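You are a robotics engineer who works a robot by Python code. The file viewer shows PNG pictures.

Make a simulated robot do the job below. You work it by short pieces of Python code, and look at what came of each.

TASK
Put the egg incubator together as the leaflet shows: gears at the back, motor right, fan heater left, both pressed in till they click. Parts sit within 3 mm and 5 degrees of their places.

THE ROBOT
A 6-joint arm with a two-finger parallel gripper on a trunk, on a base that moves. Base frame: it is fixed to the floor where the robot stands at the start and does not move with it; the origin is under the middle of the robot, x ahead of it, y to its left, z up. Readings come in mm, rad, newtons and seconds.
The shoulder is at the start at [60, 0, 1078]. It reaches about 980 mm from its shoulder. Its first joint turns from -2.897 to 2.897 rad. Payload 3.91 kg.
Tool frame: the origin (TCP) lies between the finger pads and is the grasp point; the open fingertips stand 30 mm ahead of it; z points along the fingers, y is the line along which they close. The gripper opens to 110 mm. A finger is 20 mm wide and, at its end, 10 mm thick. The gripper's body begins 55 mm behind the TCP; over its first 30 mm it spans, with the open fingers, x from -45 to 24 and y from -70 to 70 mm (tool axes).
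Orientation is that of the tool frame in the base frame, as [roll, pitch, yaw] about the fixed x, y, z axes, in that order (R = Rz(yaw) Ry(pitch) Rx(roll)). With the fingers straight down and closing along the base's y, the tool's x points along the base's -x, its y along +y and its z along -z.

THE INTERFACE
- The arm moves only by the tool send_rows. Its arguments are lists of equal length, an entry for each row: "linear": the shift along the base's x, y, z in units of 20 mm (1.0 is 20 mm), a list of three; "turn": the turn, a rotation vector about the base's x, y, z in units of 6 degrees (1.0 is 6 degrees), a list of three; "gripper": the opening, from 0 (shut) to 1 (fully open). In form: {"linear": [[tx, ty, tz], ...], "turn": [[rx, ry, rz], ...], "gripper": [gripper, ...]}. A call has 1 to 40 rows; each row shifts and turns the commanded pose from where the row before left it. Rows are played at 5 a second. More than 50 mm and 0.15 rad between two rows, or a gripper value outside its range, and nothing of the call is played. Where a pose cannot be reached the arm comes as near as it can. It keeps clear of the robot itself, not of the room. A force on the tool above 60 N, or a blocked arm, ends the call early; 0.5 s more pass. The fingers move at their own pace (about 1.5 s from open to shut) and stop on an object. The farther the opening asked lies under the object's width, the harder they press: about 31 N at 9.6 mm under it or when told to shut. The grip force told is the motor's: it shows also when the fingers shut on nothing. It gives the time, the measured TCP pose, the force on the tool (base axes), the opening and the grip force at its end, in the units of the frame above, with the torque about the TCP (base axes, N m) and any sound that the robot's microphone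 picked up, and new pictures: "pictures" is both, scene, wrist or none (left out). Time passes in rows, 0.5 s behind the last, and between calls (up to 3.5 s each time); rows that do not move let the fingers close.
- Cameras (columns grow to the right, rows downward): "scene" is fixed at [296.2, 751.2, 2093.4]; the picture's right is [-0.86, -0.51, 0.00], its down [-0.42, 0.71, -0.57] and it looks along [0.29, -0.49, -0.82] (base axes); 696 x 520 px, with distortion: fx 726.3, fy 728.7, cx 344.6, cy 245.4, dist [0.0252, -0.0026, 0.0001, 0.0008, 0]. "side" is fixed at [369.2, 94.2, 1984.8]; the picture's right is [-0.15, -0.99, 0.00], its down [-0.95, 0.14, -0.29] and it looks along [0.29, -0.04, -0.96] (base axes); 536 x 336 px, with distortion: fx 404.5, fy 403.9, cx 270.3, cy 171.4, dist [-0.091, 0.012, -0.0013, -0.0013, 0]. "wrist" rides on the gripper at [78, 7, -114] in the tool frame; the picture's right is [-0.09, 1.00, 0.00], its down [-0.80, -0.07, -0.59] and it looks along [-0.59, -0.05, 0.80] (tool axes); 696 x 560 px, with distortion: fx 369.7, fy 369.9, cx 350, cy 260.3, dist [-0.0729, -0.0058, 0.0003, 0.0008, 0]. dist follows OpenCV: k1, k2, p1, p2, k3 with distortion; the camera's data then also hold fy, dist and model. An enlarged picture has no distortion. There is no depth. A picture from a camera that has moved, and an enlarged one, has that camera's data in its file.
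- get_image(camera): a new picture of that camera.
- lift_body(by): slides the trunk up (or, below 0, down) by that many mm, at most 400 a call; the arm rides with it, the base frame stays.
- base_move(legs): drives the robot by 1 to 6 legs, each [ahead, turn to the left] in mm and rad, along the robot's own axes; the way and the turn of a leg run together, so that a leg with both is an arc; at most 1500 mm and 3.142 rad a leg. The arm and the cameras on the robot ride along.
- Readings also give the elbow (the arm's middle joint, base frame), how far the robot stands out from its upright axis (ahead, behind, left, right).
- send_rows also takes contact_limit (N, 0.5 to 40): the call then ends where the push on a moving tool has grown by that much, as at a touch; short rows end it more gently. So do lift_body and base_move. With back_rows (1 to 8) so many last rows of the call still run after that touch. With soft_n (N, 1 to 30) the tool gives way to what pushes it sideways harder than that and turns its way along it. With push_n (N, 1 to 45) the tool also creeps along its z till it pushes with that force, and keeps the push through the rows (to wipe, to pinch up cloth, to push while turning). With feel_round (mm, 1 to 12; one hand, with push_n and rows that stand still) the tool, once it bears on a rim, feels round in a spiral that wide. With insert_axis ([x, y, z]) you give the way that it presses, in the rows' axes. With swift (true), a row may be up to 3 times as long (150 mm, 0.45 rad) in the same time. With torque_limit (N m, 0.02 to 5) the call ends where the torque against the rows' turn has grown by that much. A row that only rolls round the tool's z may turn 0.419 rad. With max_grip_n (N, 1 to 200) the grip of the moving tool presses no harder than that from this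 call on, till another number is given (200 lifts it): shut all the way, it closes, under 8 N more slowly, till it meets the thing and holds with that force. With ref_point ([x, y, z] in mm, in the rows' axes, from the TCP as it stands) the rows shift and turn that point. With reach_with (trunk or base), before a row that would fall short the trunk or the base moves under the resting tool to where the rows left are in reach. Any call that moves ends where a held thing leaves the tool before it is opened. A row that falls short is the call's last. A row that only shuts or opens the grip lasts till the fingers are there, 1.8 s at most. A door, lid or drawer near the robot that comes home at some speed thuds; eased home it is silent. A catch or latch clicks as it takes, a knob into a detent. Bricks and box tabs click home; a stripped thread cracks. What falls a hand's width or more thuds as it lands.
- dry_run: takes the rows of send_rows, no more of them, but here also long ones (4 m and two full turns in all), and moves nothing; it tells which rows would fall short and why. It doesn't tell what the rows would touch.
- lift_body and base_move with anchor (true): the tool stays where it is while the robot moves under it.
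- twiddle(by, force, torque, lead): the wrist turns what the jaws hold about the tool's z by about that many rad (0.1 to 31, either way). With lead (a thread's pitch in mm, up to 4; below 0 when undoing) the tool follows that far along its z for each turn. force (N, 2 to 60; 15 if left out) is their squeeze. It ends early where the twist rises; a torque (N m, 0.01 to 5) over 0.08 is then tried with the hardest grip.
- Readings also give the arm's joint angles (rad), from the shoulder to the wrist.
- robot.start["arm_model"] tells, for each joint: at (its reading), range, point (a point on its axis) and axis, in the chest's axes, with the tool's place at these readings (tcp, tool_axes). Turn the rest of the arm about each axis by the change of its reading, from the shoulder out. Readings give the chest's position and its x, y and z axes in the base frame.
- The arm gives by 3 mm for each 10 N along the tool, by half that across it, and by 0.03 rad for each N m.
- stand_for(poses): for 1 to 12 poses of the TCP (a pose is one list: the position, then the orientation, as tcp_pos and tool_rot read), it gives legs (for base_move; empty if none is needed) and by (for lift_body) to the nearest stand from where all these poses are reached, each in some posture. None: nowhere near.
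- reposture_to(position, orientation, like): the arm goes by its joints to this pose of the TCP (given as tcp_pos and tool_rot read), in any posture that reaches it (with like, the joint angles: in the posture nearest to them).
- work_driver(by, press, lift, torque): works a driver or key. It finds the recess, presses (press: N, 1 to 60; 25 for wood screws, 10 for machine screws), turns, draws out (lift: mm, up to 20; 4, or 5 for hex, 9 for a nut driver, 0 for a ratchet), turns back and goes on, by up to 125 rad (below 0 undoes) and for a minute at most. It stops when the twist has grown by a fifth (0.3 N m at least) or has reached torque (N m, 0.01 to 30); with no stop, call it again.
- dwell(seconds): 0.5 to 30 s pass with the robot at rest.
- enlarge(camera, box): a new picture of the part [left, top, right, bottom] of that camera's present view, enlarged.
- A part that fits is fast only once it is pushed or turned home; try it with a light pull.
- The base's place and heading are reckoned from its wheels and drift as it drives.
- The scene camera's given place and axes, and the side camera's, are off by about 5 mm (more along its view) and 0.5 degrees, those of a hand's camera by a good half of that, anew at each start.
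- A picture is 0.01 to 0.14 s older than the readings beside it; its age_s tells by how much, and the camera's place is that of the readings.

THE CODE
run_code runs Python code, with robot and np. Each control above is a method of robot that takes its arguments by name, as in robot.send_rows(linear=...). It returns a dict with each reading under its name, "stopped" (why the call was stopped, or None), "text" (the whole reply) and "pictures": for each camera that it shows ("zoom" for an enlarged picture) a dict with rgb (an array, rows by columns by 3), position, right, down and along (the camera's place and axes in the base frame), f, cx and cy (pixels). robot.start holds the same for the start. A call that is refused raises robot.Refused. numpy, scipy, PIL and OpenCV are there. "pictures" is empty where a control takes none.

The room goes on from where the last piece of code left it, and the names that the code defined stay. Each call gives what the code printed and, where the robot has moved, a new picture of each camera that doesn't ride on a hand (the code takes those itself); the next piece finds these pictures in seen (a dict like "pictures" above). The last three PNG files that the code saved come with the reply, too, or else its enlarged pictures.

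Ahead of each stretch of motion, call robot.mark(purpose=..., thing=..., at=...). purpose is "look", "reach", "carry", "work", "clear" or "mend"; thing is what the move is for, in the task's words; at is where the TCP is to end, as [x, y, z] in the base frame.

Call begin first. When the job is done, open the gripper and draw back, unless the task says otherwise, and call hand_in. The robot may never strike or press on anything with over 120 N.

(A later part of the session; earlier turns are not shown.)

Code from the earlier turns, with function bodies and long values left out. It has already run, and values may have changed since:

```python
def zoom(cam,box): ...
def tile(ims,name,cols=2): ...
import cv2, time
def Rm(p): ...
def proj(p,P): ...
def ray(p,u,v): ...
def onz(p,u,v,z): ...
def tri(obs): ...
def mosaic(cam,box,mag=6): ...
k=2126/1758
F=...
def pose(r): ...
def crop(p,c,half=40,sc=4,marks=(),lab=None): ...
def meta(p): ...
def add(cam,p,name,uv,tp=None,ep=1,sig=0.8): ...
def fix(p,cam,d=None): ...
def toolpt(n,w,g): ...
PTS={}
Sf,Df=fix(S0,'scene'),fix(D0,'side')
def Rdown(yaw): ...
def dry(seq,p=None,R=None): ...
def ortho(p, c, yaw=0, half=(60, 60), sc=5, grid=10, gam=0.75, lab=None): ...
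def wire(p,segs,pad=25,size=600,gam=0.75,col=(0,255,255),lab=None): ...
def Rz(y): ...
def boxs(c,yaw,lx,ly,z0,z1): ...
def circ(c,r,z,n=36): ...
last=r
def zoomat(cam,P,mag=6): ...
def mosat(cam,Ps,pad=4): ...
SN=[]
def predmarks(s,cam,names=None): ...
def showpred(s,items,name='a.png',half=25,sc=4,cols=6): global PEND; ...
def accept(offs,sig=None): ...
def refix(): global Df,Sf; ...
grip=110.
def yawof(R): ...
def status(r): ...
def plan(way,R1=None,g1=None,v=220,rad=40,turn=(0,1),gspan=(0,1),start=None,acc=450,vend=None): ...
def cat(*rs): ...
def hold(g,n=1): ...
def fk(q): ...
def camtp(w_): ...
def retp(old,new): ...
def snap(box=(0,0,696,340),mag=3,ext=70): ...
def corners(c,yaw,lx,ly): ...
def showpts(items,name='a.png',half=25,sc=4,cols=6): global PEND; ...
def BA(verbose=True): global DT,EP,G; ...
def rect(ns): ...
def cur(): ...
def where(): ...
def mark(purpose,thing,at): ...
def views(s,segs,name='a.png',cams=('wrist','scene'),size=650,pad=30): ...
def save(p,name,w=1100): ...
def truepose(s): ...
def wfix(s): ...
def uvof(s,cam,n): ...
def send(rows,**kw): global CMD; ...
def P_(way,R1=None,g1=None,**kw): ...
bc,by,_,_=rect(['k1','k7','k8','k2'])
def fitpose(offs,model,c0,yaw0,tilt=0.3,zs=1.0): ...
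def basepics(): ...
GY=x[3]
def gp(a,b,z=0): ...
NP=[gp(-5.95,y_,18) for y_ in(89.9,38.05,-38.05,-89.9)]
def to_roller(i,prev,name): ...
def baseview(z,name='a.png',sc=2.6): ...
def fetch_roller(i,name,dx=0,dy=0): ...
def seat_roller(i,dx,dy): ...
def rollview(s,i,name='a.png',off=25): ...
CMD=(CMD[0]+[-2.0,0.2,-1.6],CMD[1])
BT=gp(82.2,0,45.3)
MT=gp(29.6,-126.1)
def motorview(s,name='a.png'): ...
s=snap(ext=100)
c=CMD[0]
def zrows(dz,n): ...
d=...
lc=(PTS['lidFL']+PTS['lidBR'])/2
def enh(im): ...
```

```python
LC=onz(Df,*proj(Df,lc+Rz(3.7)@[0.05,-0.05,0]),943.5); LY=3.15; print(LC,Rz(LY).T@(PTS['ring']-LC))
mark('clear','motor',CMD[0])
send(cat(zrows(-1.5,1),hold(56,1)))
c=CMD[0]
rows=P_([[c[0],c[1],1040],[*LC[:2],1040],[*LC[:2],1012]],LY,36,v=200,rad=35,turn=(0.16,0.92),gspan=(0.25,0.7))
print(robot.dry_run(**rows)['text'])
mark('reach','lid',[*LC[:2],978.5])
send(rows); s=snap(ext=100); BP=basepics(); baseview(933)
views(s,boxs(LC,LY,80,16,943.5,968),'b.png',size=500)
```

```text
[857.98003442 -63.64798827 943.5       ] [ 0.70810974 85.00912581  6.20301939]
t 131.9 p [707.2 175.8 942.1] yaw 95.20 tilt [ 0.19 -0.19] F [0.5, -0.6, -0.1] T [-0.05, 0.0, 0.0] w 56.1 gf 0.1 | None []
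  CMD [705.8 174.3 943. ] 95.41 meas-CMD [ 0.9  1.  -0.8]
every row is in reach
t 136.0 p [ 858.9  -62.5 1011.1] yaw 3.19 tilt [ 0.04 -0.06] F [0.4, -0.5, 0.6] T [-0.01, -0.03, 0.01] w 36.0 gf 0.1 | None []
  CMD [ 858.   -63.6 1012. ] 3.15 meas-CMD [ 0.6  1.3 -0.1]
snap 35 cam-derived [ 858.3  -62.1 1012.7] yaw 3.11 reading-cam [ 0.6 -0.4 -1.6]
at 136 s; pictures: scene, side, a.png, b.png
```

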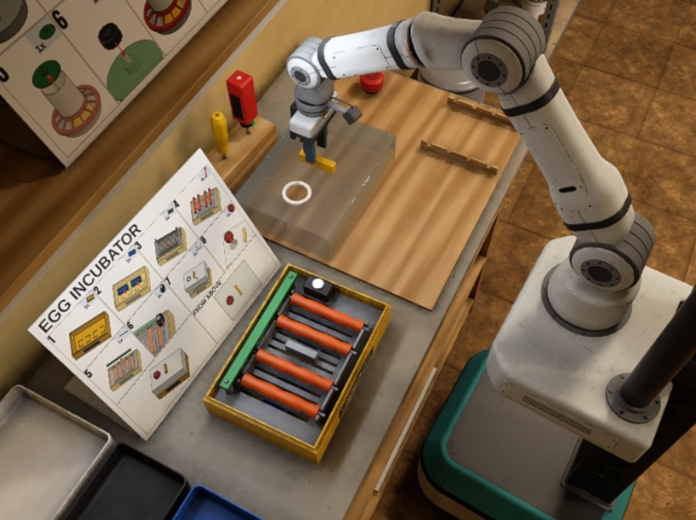

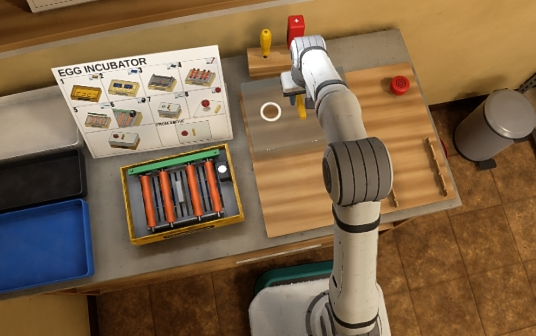

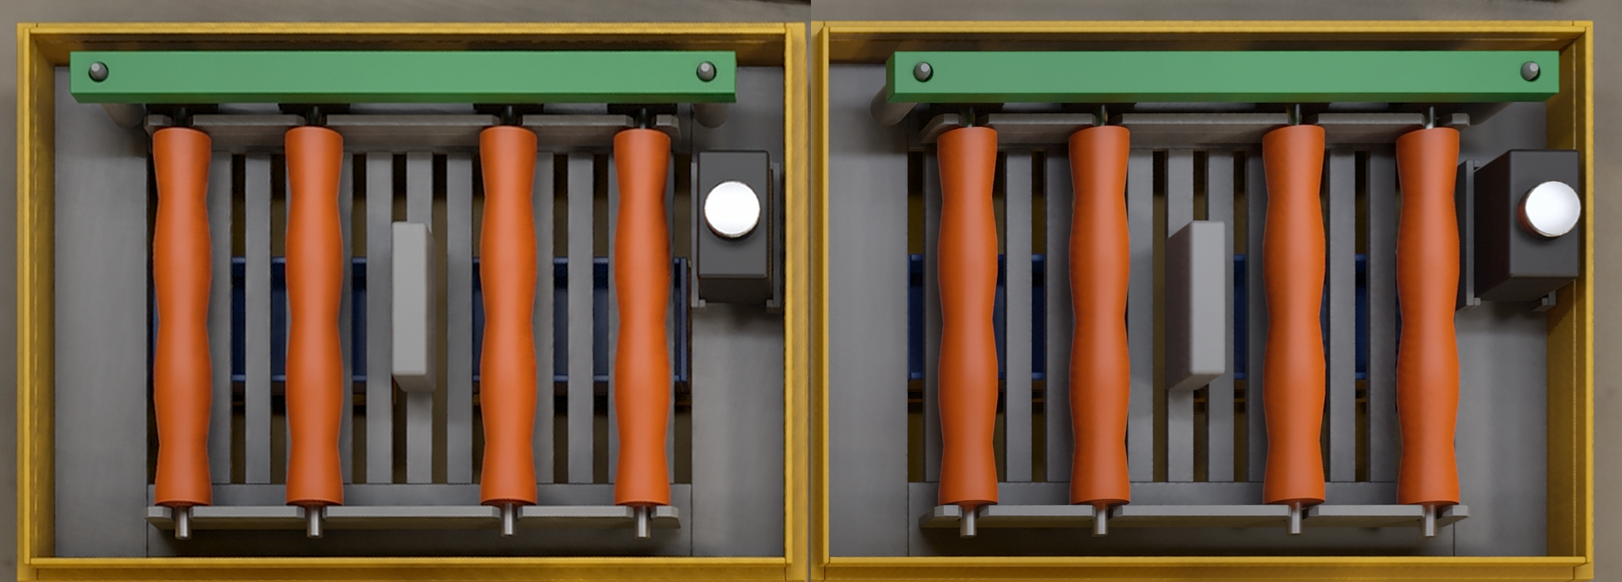

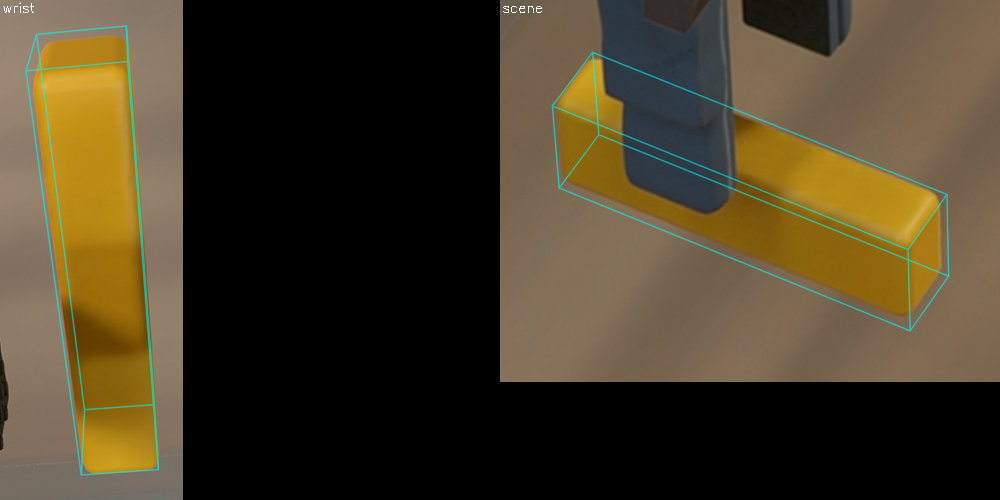

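```python
CMD=(CMD[0]+[0.6,0.9,0],CMD[1])
send(cat(P_([[LC[0]+0.3,LC[1]+0.2,979.5]],LY,32,v=90),hold(0,2)))
assert 12<last['gripper_width']<18 and not last['stopped']
sg=snap(ext=160)
c=CMD[0]
rows=P_([[c[0],c[1],1020],[690,-50,1082],[*bc[:2],1082],[*bc[:2],1047]],by,None,v=180,rad=60,turn=(0.2,0.8),acc=350)
print(robot.dry_run(**rows)['text'])
mark('carry','lid',[*bc[:2],1029])
send(rows); s=snap(ext=185)
save(s['wrist'],'w.png');save(s['scene'],'b.png',1100)
```

```text
t 137.9 p [858.4 -62.9 979.8] yaw 3.19 tilt [ 0.04 -0.06] F [0.3, 0.0, -0.3] T [-0.01, 0.0, 0.02] w 15.6 gf 31.3 | None ['mean force: [-0.16, -0.56, -0.33]']
  CMD [858.3 -63.4 979.5] 3.15 meas-CMD [-0.3  0.4  0.2]
snap 36 cam-derived [857.6 -63.2 979.6] yaw 3.22 reading-cam [0.8 0.3 0.2]
every row is in reach
t 142.4 p [ 667.1  297.8 1047. ] yaw 5.53 tilt [0.03 0.  ] F [0.2, 0.0, -5.1] T [0.0, -0.01, -0.01] w 15.6 gf 31.5 | None []
  CMD [ 666.   297.5 1047. ] 5.34 meas-CMD [ 0.2 -0.4 -0.4]
snap 37 cam-derived [ 665.3  296.4 1046.3] yaw 5.42 reading-cam [1.8 1.4 0.7]
at 142 s; pictures: scene, side, w.png, b.png
```

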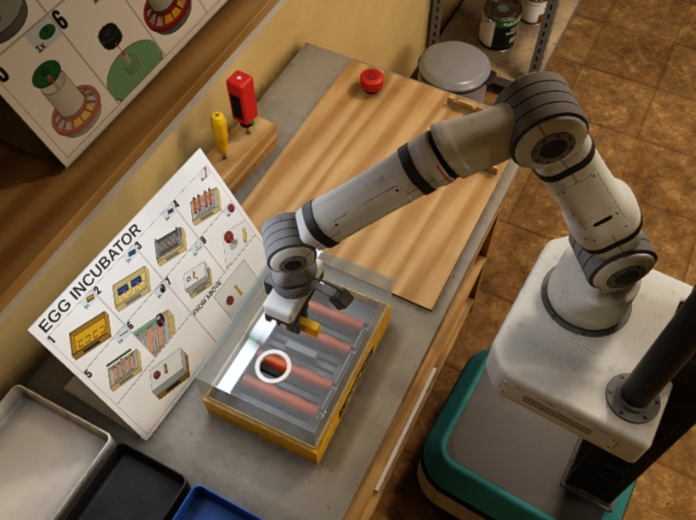

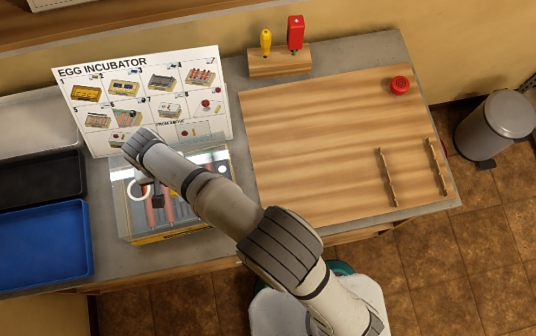

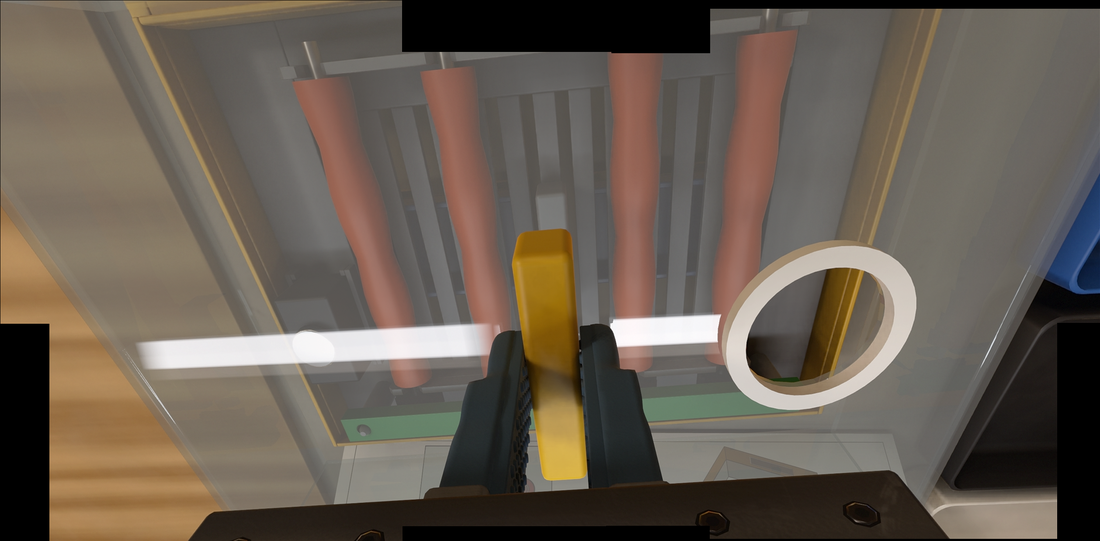

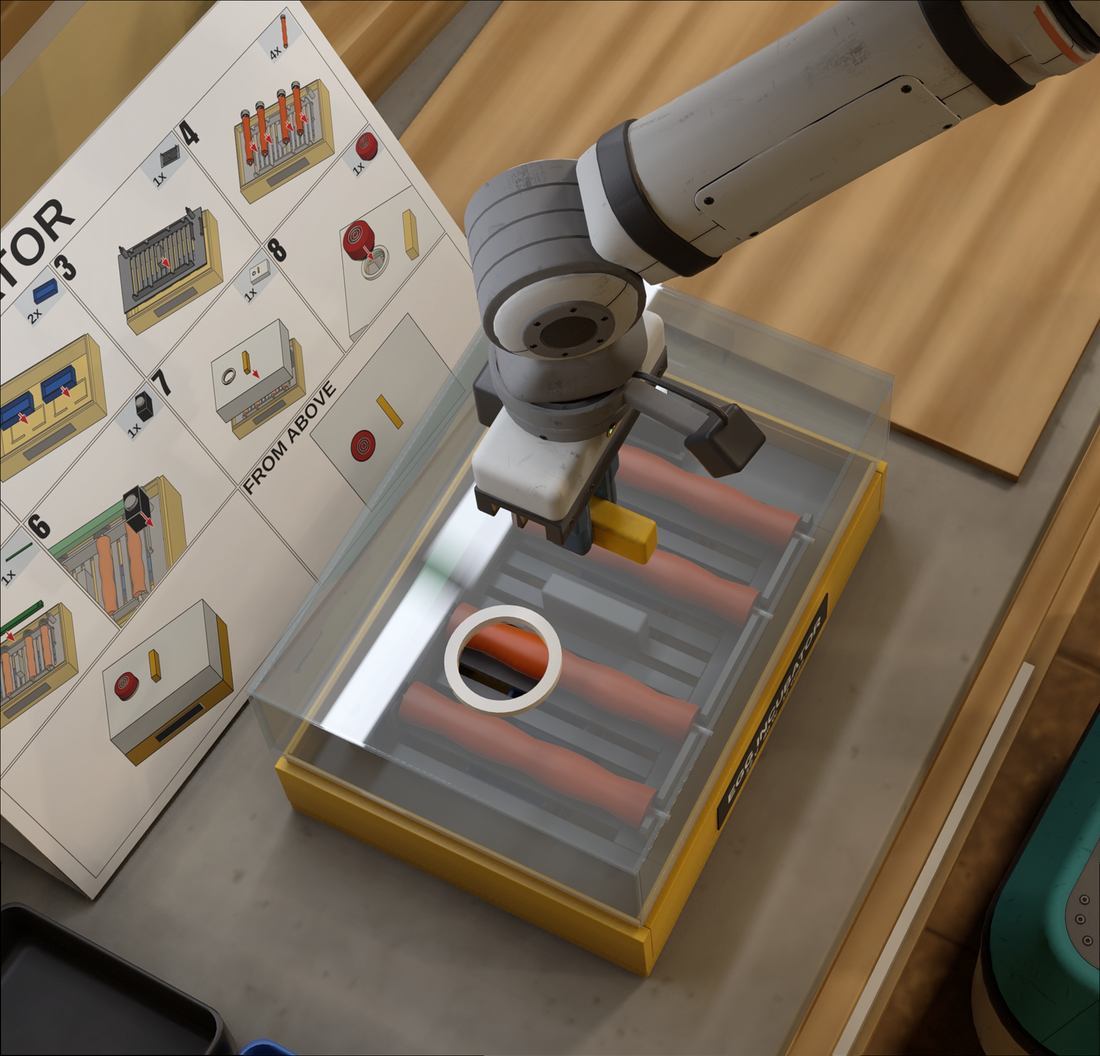

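```python
ims=[]
for z,hx,hy_ in((1011,109,153.5),(936,109,153.5),(917.5,109,153.5)):
    for cam,a,b in(('side',1,1),('side',1,-1),('side',-1,1),('scene',1,1),('scene',-1,1),('scene',-1,-1)):
        ims.append(ortho(fix(s[cam],cam),np.array([*bc[:2],z])+Rz(by)@[a*hx,b*hy_,0],by,(14,14),9,grid=100,lab='%s %d %d z%d'%(cam,a,b,z)))
tile(ims,'a.png',6)
```

```text
at 142 s; pictures: a.png
```

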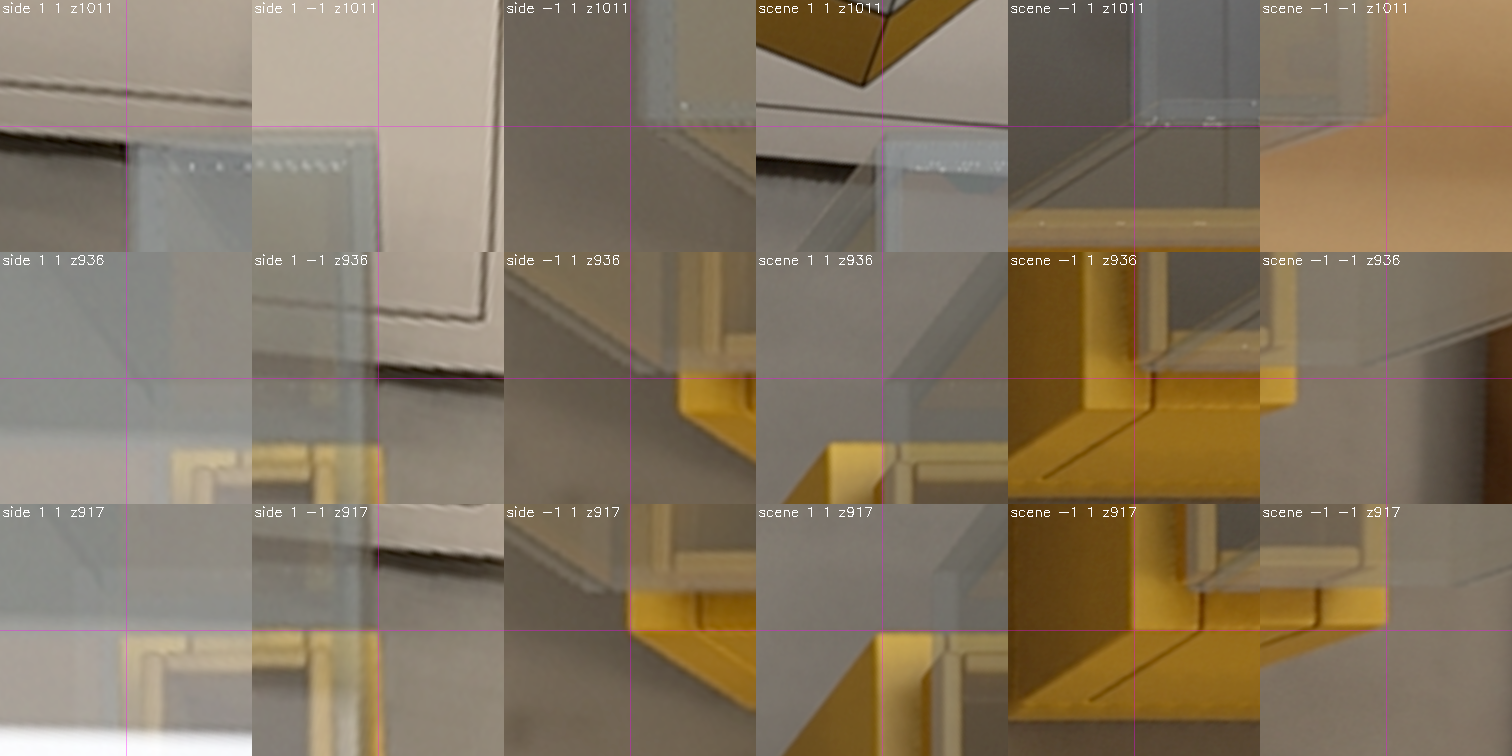

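```python
c=CMD[0]
send(P_([c+[-0.3,0.3,-22]],None,None,v=20),contact_limit=7)
s=snap(ext=185); zl=(s['tp'][0][2]+s['rd'][0][2])/2-35.8
def lidview(s,zl,cs):
    ims=[]
    for z in (zl,917.5):
        for cam,a,b in cs:
            ims.append(ortho(fix(s[cam],cam),np.array([*bc[:2],z])+Rz(by)@[a*109,b*153.5,0],by,(14,14),9 if len(cs)<7 else 7,grid=100,lab='%s %d %d z%d'%(cam,a,b,z)))
    tile(ims,'a.png',len(cs))
lidview(s,zl,(('side',1,1),('side',1,-1),('side',-1,1),('scene',1,1),('scene',-1,1),('scene',-1,-1)))
fc=PTS['fan']; print(fc)
seg=circ(fc,28,908)+circ(fc,28,881)+circ(fc,21.5,868.5)
tile([wire(p,seg,size=450,gam=0.55) for p in(Sf,Df,wfix(SN[5]),wfix(SN[6]),fix(SN[32]['wrist'],'wrist'))[:4]],'b.png',4)
```

```text
t 144.4 p [ 665.7  298.  1028.6] yaw 5.53 tilt [-0.04  0.11] F [0.1, -0.5, -4.2] T [0.19, 0.18, 0.04] w 15.6 gf 31.2 | stopped in row 6: the force on the tool changed by as much as was asked; the commanded pose now lies on the row's line, as far along as the tool got ["stopped in row 6: the force on the tool changed by as much as was asked; the commanded pose now lies on the row's line, as far along as the tool got"]
  CMD [ 665.7  297.7 1028.9] 5.34 meas-CMD [-0.2  0.2  0. ]
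snap 38 cam-derived [ 665.3  297.8 1029.2] yaw 5.44 reading-cam [ 0.4  0.2 -0.6]
[ 913.84450625 -387.26516919  910.09104243]
at 144 s; pictures: scene, side, a.png, b.png
```

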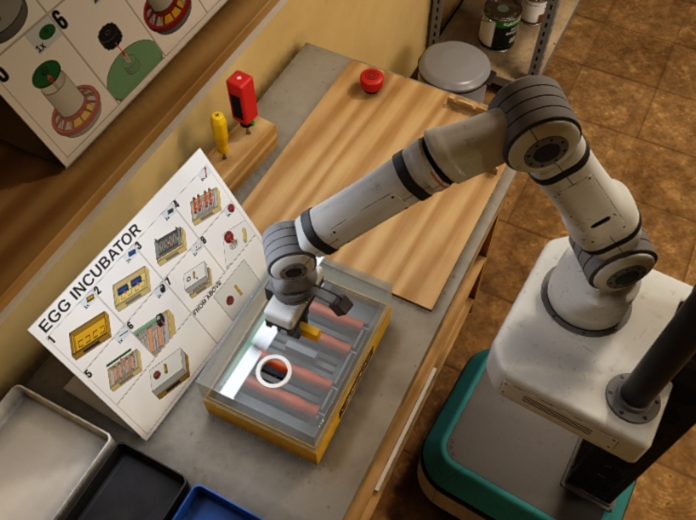

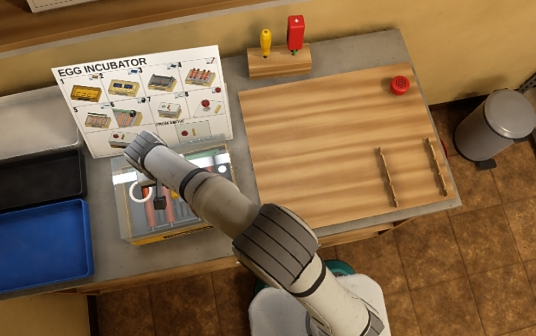

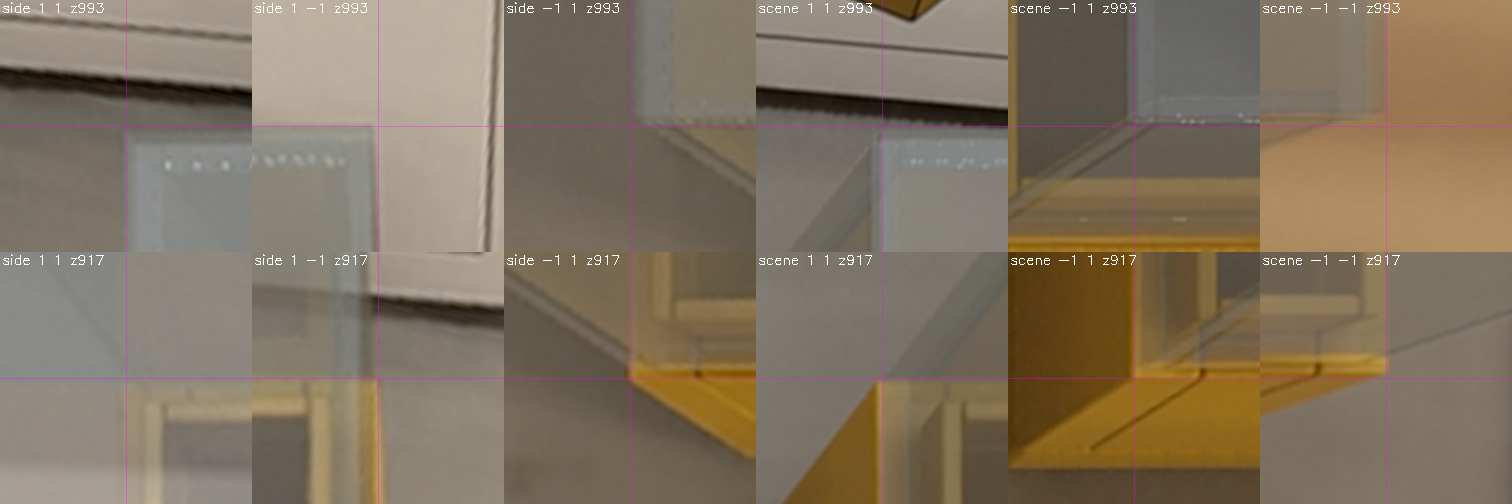

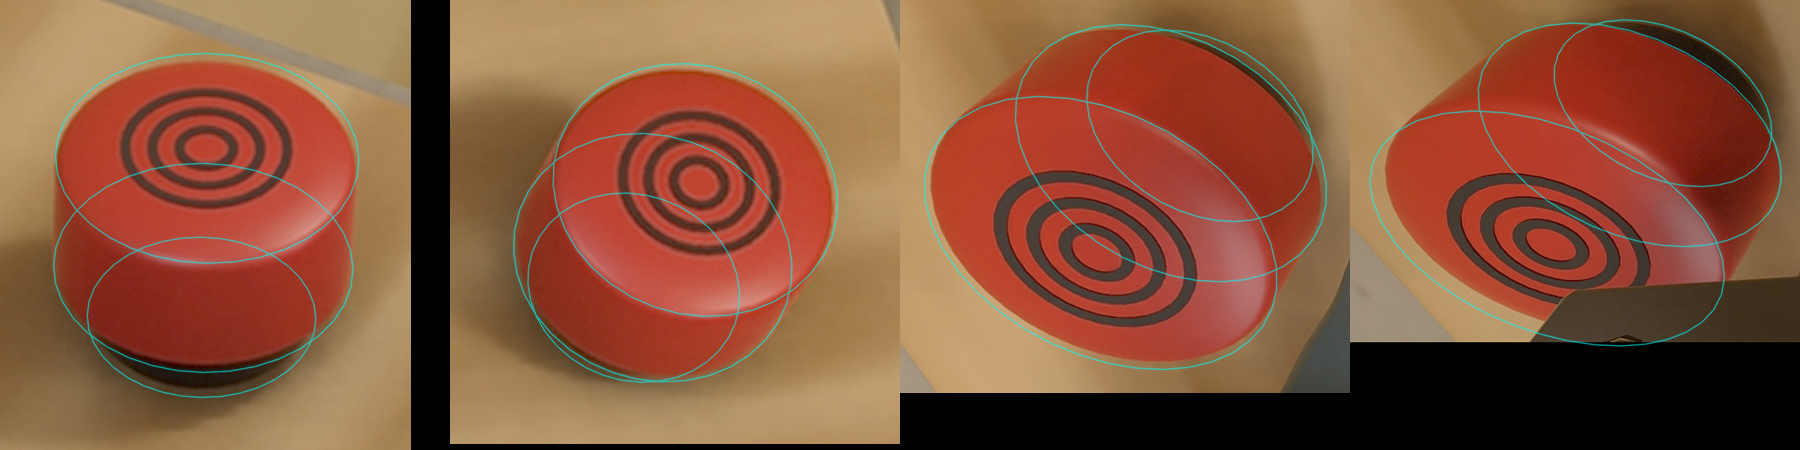

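```python
send(cat(dict(linear=[[-0.5/20,0,-1.5/20]],turn=[[0,0,0]],gripper=[0]),hold(0,1)))
mark('clear','lid',CMD[0])
send(hold(30,1))
c=CMD[0]
rows=P_([[c[0],c[1],1085],[740,60,1080],[*fc[:2],1020],[*fc[:2],958]],5.3,72,v=230,rad=45,gspan=(0.1,0.6))
print(robot.dry_run(**rows)['text'])
mark('reach','fan heater',[*fc[:2],916])
send(rows); s=snap(ext=100); BP=basepics()
lidview(BP,992.7,[(c_,a,b) for c_ in('side','scene') for a,b in((1,1),(1,-1),(-1,1),(-1,-1))])
RC=np.array([*bc[:2],998.7])+Rz(by)@[0.5,85,0]
tile([ortho(fix(s[c_],c_),fc,0,(36,36),5,grid=10) for c_ in('wrist','scene')]+[ortho(fix(BP[c_],c_),RC,0,(36,36),5,grid=10) for c_ in('side','scene')],'b.png',4)
```

```text
t 144.8 p [ 666.2  297.7 1029.2] yaw 5.53 tilt [-0.04  0.11] F [1.4, 1.2, -0.5] T [-0.12, 0.14, -0.02] w 15.6 gf 31.9 | None []
  CMD [ 665.2  297.7 1027.4] 5.34 meas-CMD [ 0.2 -0.1  1.7]
t 146.0 p [ 666.6  297.8 1029. ] yaw 5.53 tilt [-0.04  0.11] F [0.1, -0.2, -0.1] T [-0.04, 0.0, 0.03] w 29.9 gf 0.1 | None ['mean force: [-0.17, -0.2, -1.0]']
  CMD [ 665.2  297.7 1027.4] 5.34 meas-CMD [0.6 0.  1.6]
every row is in reach
t 150.9 p [ 913.9 -387.3  959.3] yaw 5.71 tilt [-0.13 -0.24] F [0.3, 0.2, -0.5] T [0.0, -0.02, 0.01] w 70.9 gf 0.0 | None []
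  CMD [ 913.8 -387.3  958. ] 5.30 meas-CMD [-0.9  0.5  1. ]
snap 39 cam-derived [ 912.1 -386.3  958.8] yaw 5.58 reading-cam [ 1.8 -1.   0.5]
at 151 s; pictures: scene, side, a.png, b.png
```

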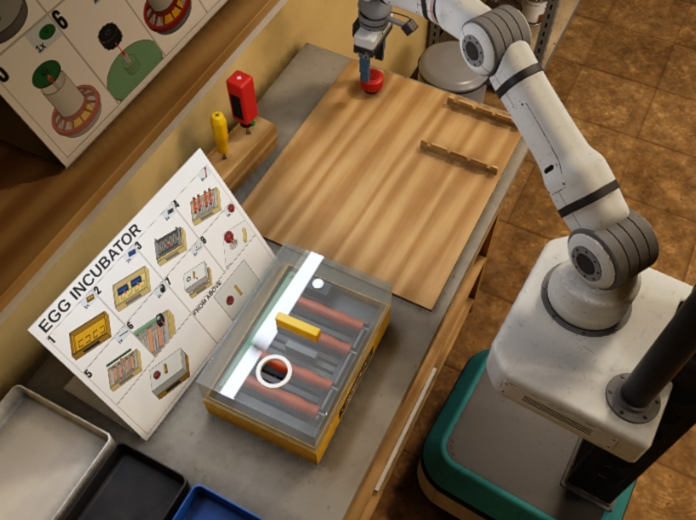

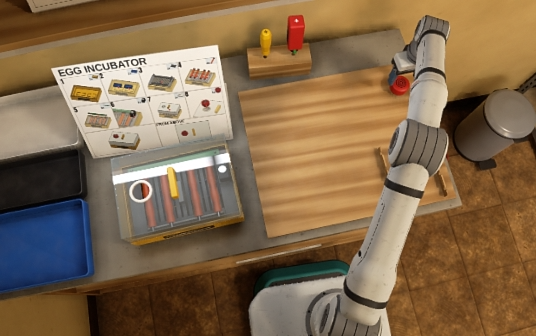

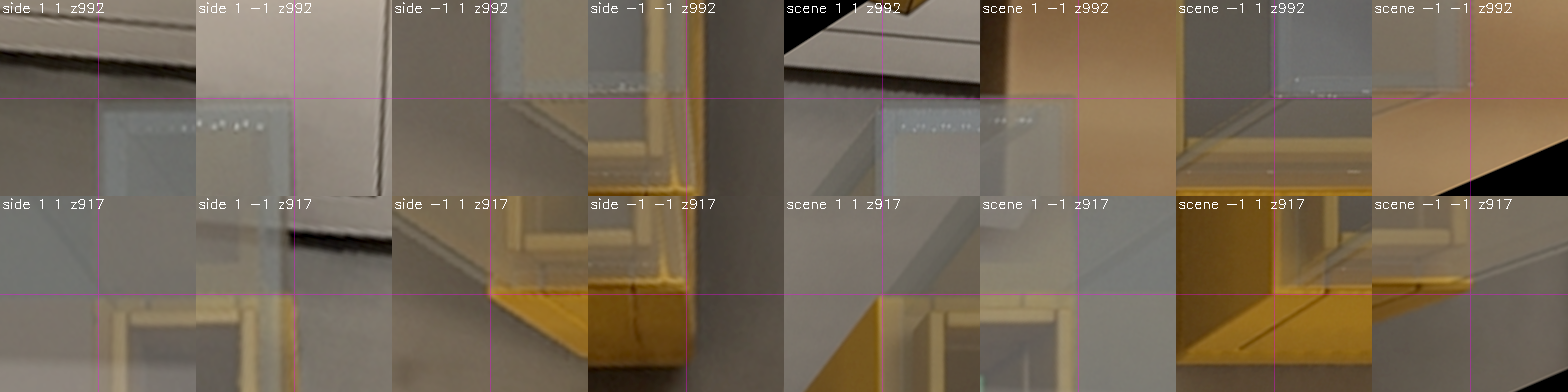

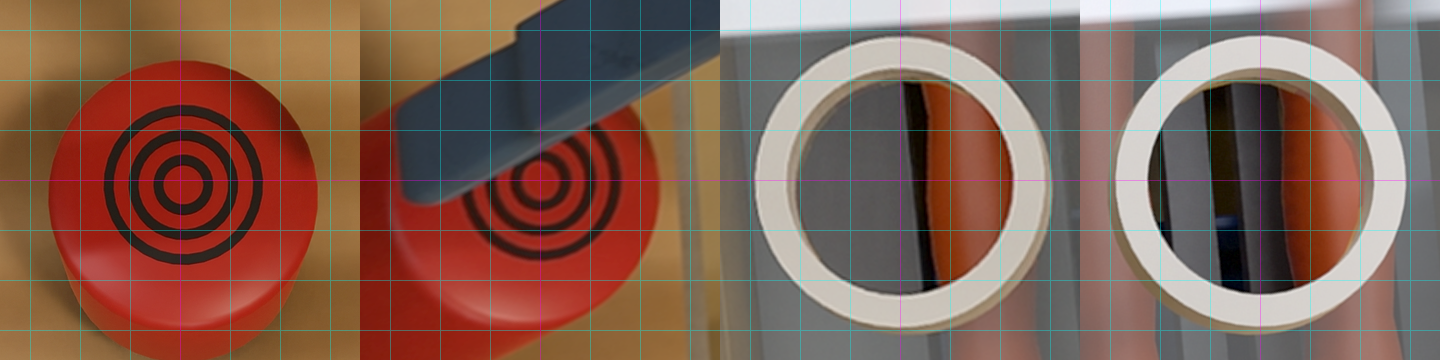

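```python
RC=RC+[-0.2,-0.15,0]; print(RC)
c=CMD[0]
send(cat(P_([[c[0]+0.7,c[1]-1.4,915]],None,None,v=90),hold(0,2)))
assert 51<last['gripper_width']<59 and not last['stopped']
sg=snap(ext=80)
c=CMD[0]
rows=P_([[c[0],c[1],1010],[750,0,1095],[*RC[:2],1095],[*RC[:2],1054]],None,None,v=210,rad=50)
print(robot.dry_run(**rows)['text'])
mark('carry','fan heater',[*RC[:2],1034])
send(rows); s=snap(ext=100)
def fanview(s,name='a.png'):
    z=(s['tp'][0][2]+s['rd'][0][2]-sg['tp'][0][2]-sg['rd'][0][2])/2+910.1
    tile([ortho(fix(s[c],c),[*RC[:2],zz],0,(40,40),5,grid=10,gam=0.6,lab='%s %.1f'%(c,zz)) for c in('wrist','scene','side') for zz in(z,z-41.5,RC[2])],name,3)
fanview(s)
```

```text
[658.37156737 382.02517293 998.7       ]
t 153.2 p [ 915.5 -387.2  916. ] yaw 5.71 tilt [-0.01 -0.23] F [-0.1, 0.7, 0.2] T [0.03, 0.0, 0.01] w 54.4 gf 30.2 | None ['mean force: [0.02, -0.19, 0.33]']
  CMD [ 914.5 -388.7  915. ] 5.30 meas-CMD [0.2 0.7 1. ]
snap 40 cam-derived [ 914.  -388.7  916.1] yaw 5.67 reading-cam [ 1.5  1.5 -0.1]
every row is in reach
t 158.9 p [ 658.9  383.5 1053.9] yaw 5.59 tilt [ 0.27 -0.09] F [0.0, -0.6, -1.0] T [0.01, 0.0, 0.02] w 54.4 gf 31.0 | None []
  CMD [ 658.4  382.  1054. ] 5.30 meas-CMD [0.2 1.2 0.2]
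snap 41 cam-derived [ 658.2  383.  1054.4] yaw 5.62 reading-cam [ 0.7  0.5 -0.5]
at 159 s; pictures: scene, side, a.png
```

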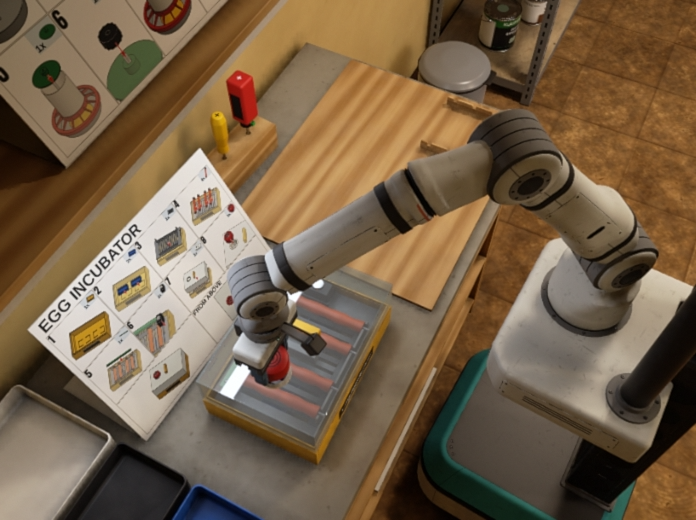

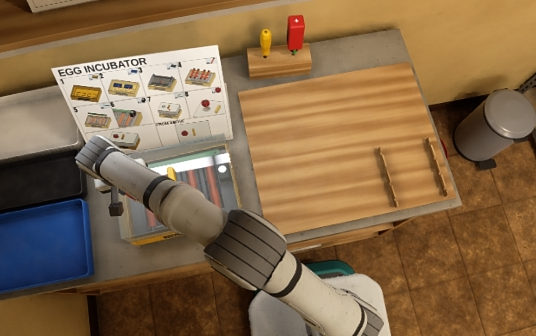

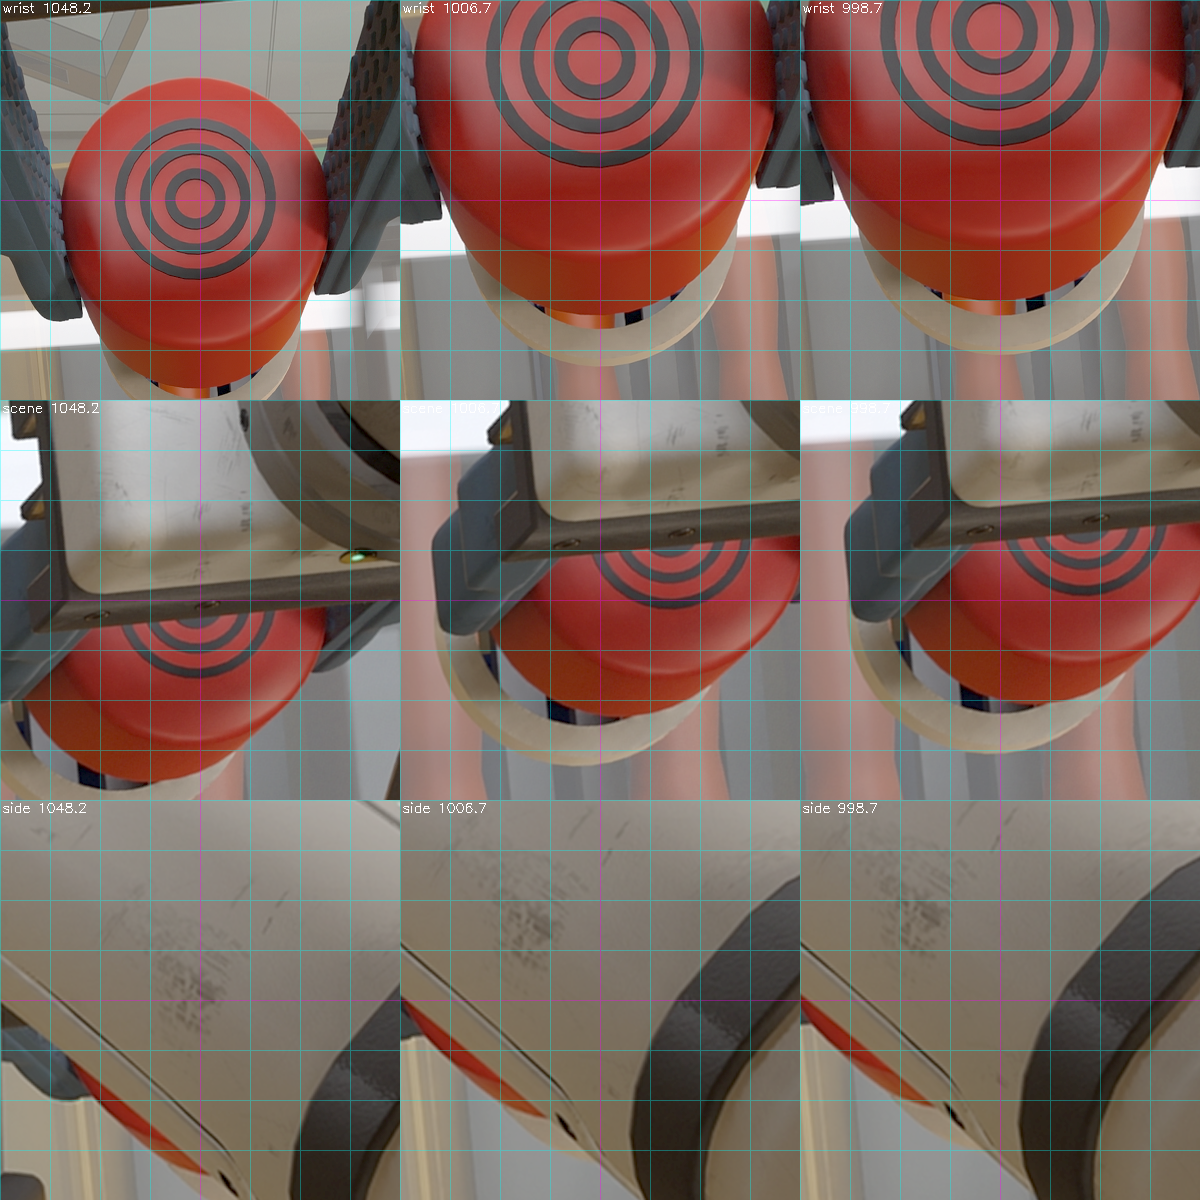

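```python
c=CMD[0]; d=np.array([-0.3,-1.1,0])
send(P_([c+d+[0,0,-3],c+d+[0,0,-22.5]],None,None,v=20,rad=3),contact_limit=9)
s=snap(ext=100); fanview(s)
```

```text
t 160.5 p [ 659.8  381.5 1032.5] yaw 5.59 tilt [ 0.27 -0.09] F [-0.1, 0.9, -0.5] T [0.03, -0.01, 0.02] w 54.4 gf 31.7 | None []
  CMD [ 658.1  380.9 1031.5] 5.30 meas-CMD [0.5 0.5 0.9]
snap 42 cam-derived [ 657.4  381.4 1032.2] yaw 5.65 reading-cam [2.4 0.1 0.3]
at 161 s; pictures: scene, side, a.png
```

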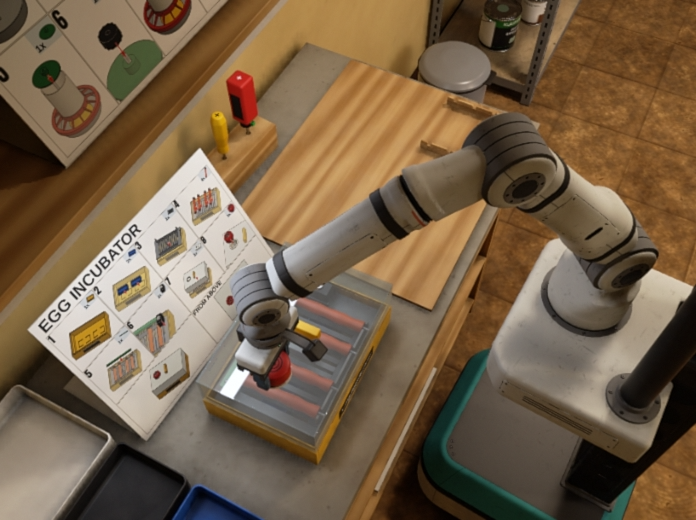

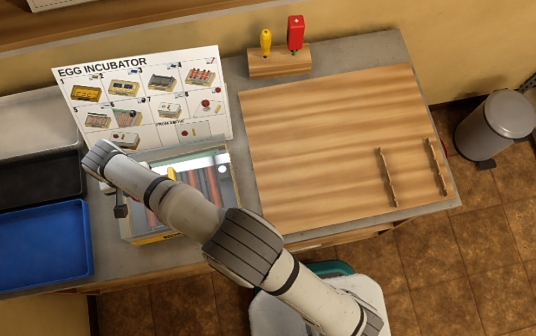

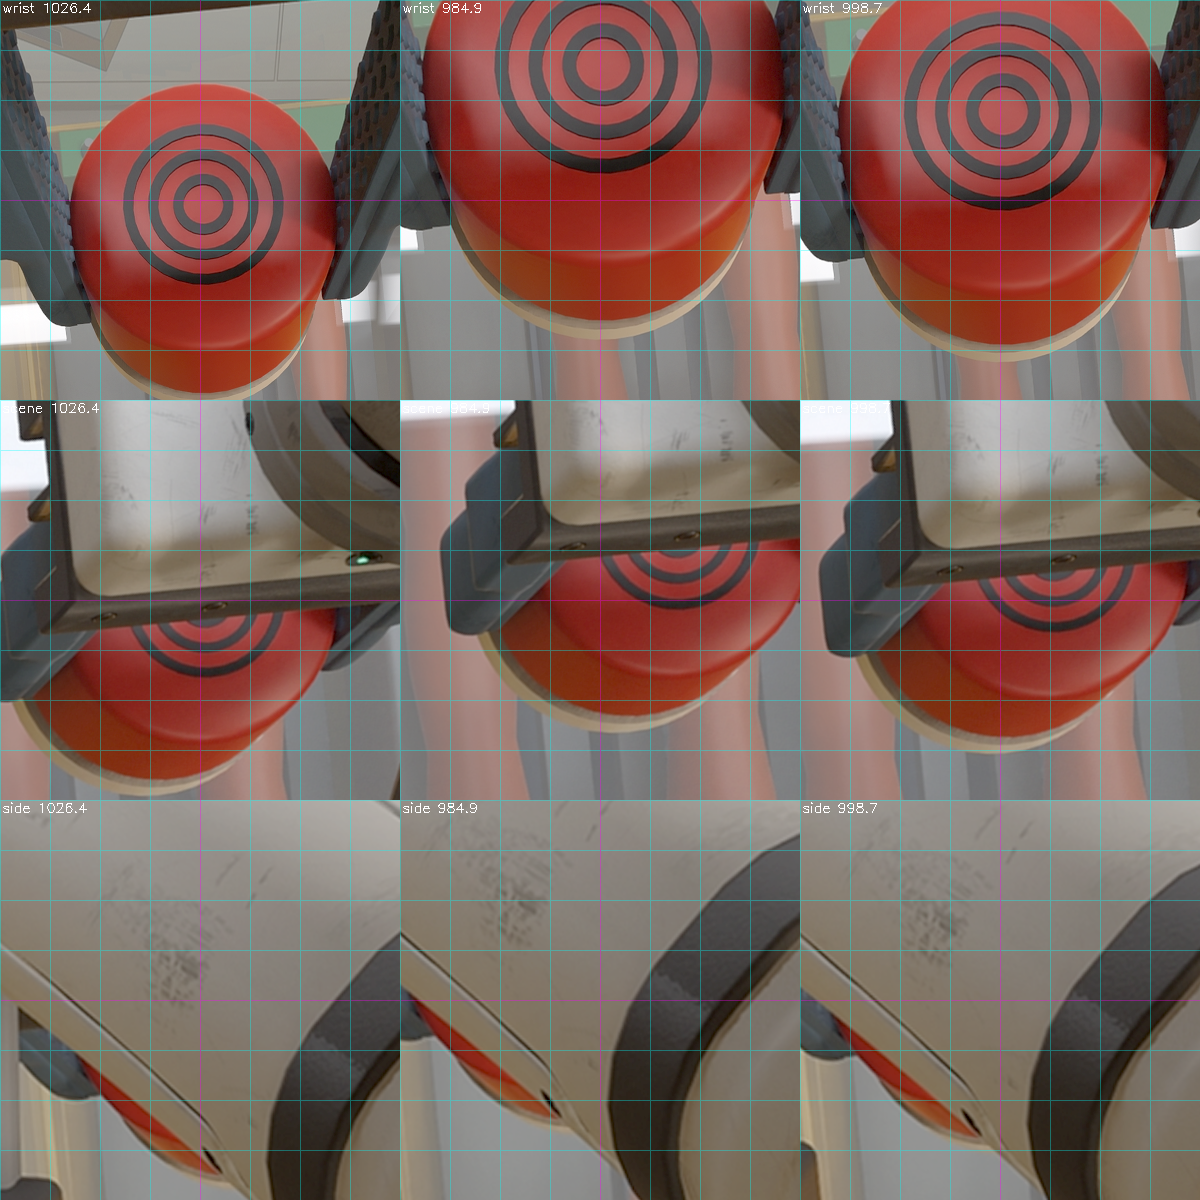

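```python
mark('work','fan heater',CMD[0]+[0,0,-4])
send(cat(dict(linear=[[0,0.1/20,-1/20]]*4,turn=[[0,0,0]]*4,gripper=[0]*4),hold(0,2)),contact_limit=15)
```

```text
t 161.9 p [ 658.3  382.3 1031.4] yaw 5.59 tilt [ 0.17 -0.21] F [-0.8, 0.1, 7.4] T [-0.08, -0.02, 0.02] w 54.4 gf 31.0 | None ['mean force: [0.07, 0.43, 7.21]', 'heard: snap']
  CMD [ 658.1  381.3 1027.5] 5.30 meas-CMD [0.4 0.6 3.8]
at 162 s; pictures: scene, side
```

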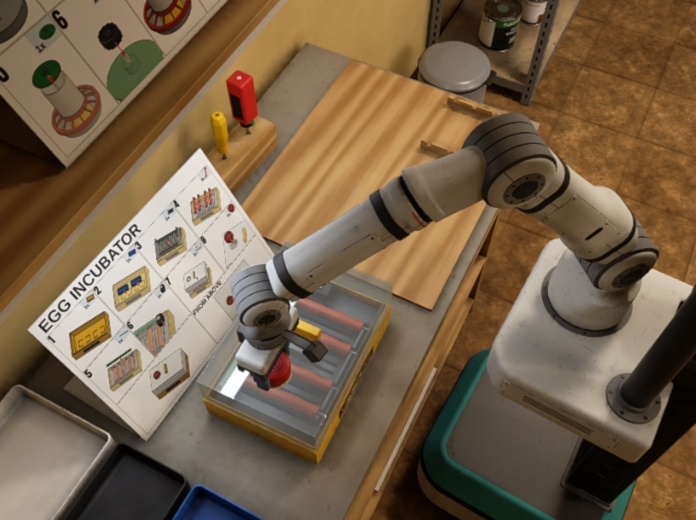

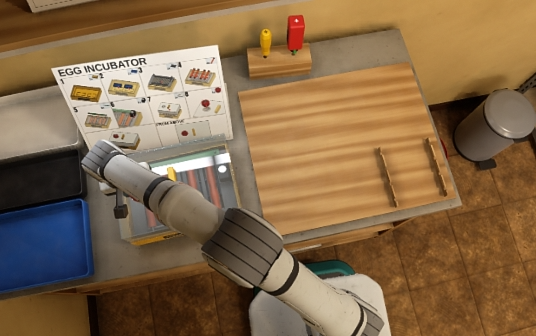

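```python
send(cat(zrows(5.3,3),hold(grip,3)))
```

```text
t 163.2 p [ 658.6  382.4 1031.6] yaw 5.59 tilt [ 0.17 -0.21] F [0.5, 0.6, -4.4] T [0.0, -0.05, -0.01] w 54.4 gf 30.9 | None ['mean force: [0.24, 0.11, -4.37]']
  CMD [ 658.1  381.3 1032.8] 5.30 meas-CMD [ 0.7  0.7 -1.2]
at 163 s; pictures: scene, side
```

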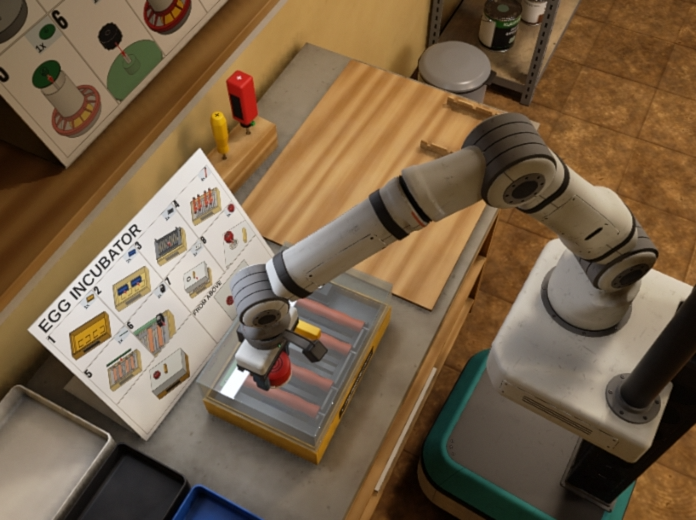

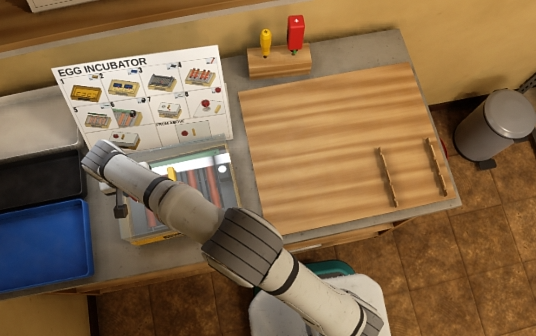

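```python
end=[620,-40,1160]
mark('clear','fan heater',end)
send(cat(zrows(-1.8,1),hold(70,1)))
c=CMD[0]
send(P_([[c[0],c[1],1140],end],None,110,v=220,rad=45,gspan=(0.08,0.6)))
BP=basepics()
lidview(BP,992.7,[(c_,a,b) for c_ in('side','scene') for a,b in((1,1),(1,-1),(-1,1),(-1,-1))])
ims=[]
for c_ in('side','scene'):
    seg=boxs(MT,GY,49,27,932.6,932.6)+boxs(BT,GY,16,254,941.5,941.5)+circ(RC,16,1025.4)
    for p_ in NP: seg+=boxs(p_,GY,144,22,915.7,915.7)
    ims.append(wire(fix(BP[c_],c_),seg,pad=130,size=800,gam=0.9))
tile(ims,'b.png',2)
```

```text
t 164.2 p [ 659.3  380.2 1031.7] yaw 5.59 tilt [ 0.17 -0.21] F [-0.1, 0.0, 0.0] T [0.0, -0.05, -0.02] w 70.3 gf 0.0 | None []
  CMD [ 658.1  381.3 1031. ] 5.30 meas-CMD [ 0.6 -0.4  1. ]
t 167.7 p [ 619.8  -39.5 1162. ] yaw 5.65 tilt [ 0.12 -0.33] F [0.4, 0.1, 0.1] T [0.0, -0.03, 0.04] w 108.8 gf 0.1 | None []
  CMD [ 620.  -40. 1160.] 5.30 meas-CMD [0.  0.1 0.8]
at 168 s; pictures: scene, side, a.png, b.png
```

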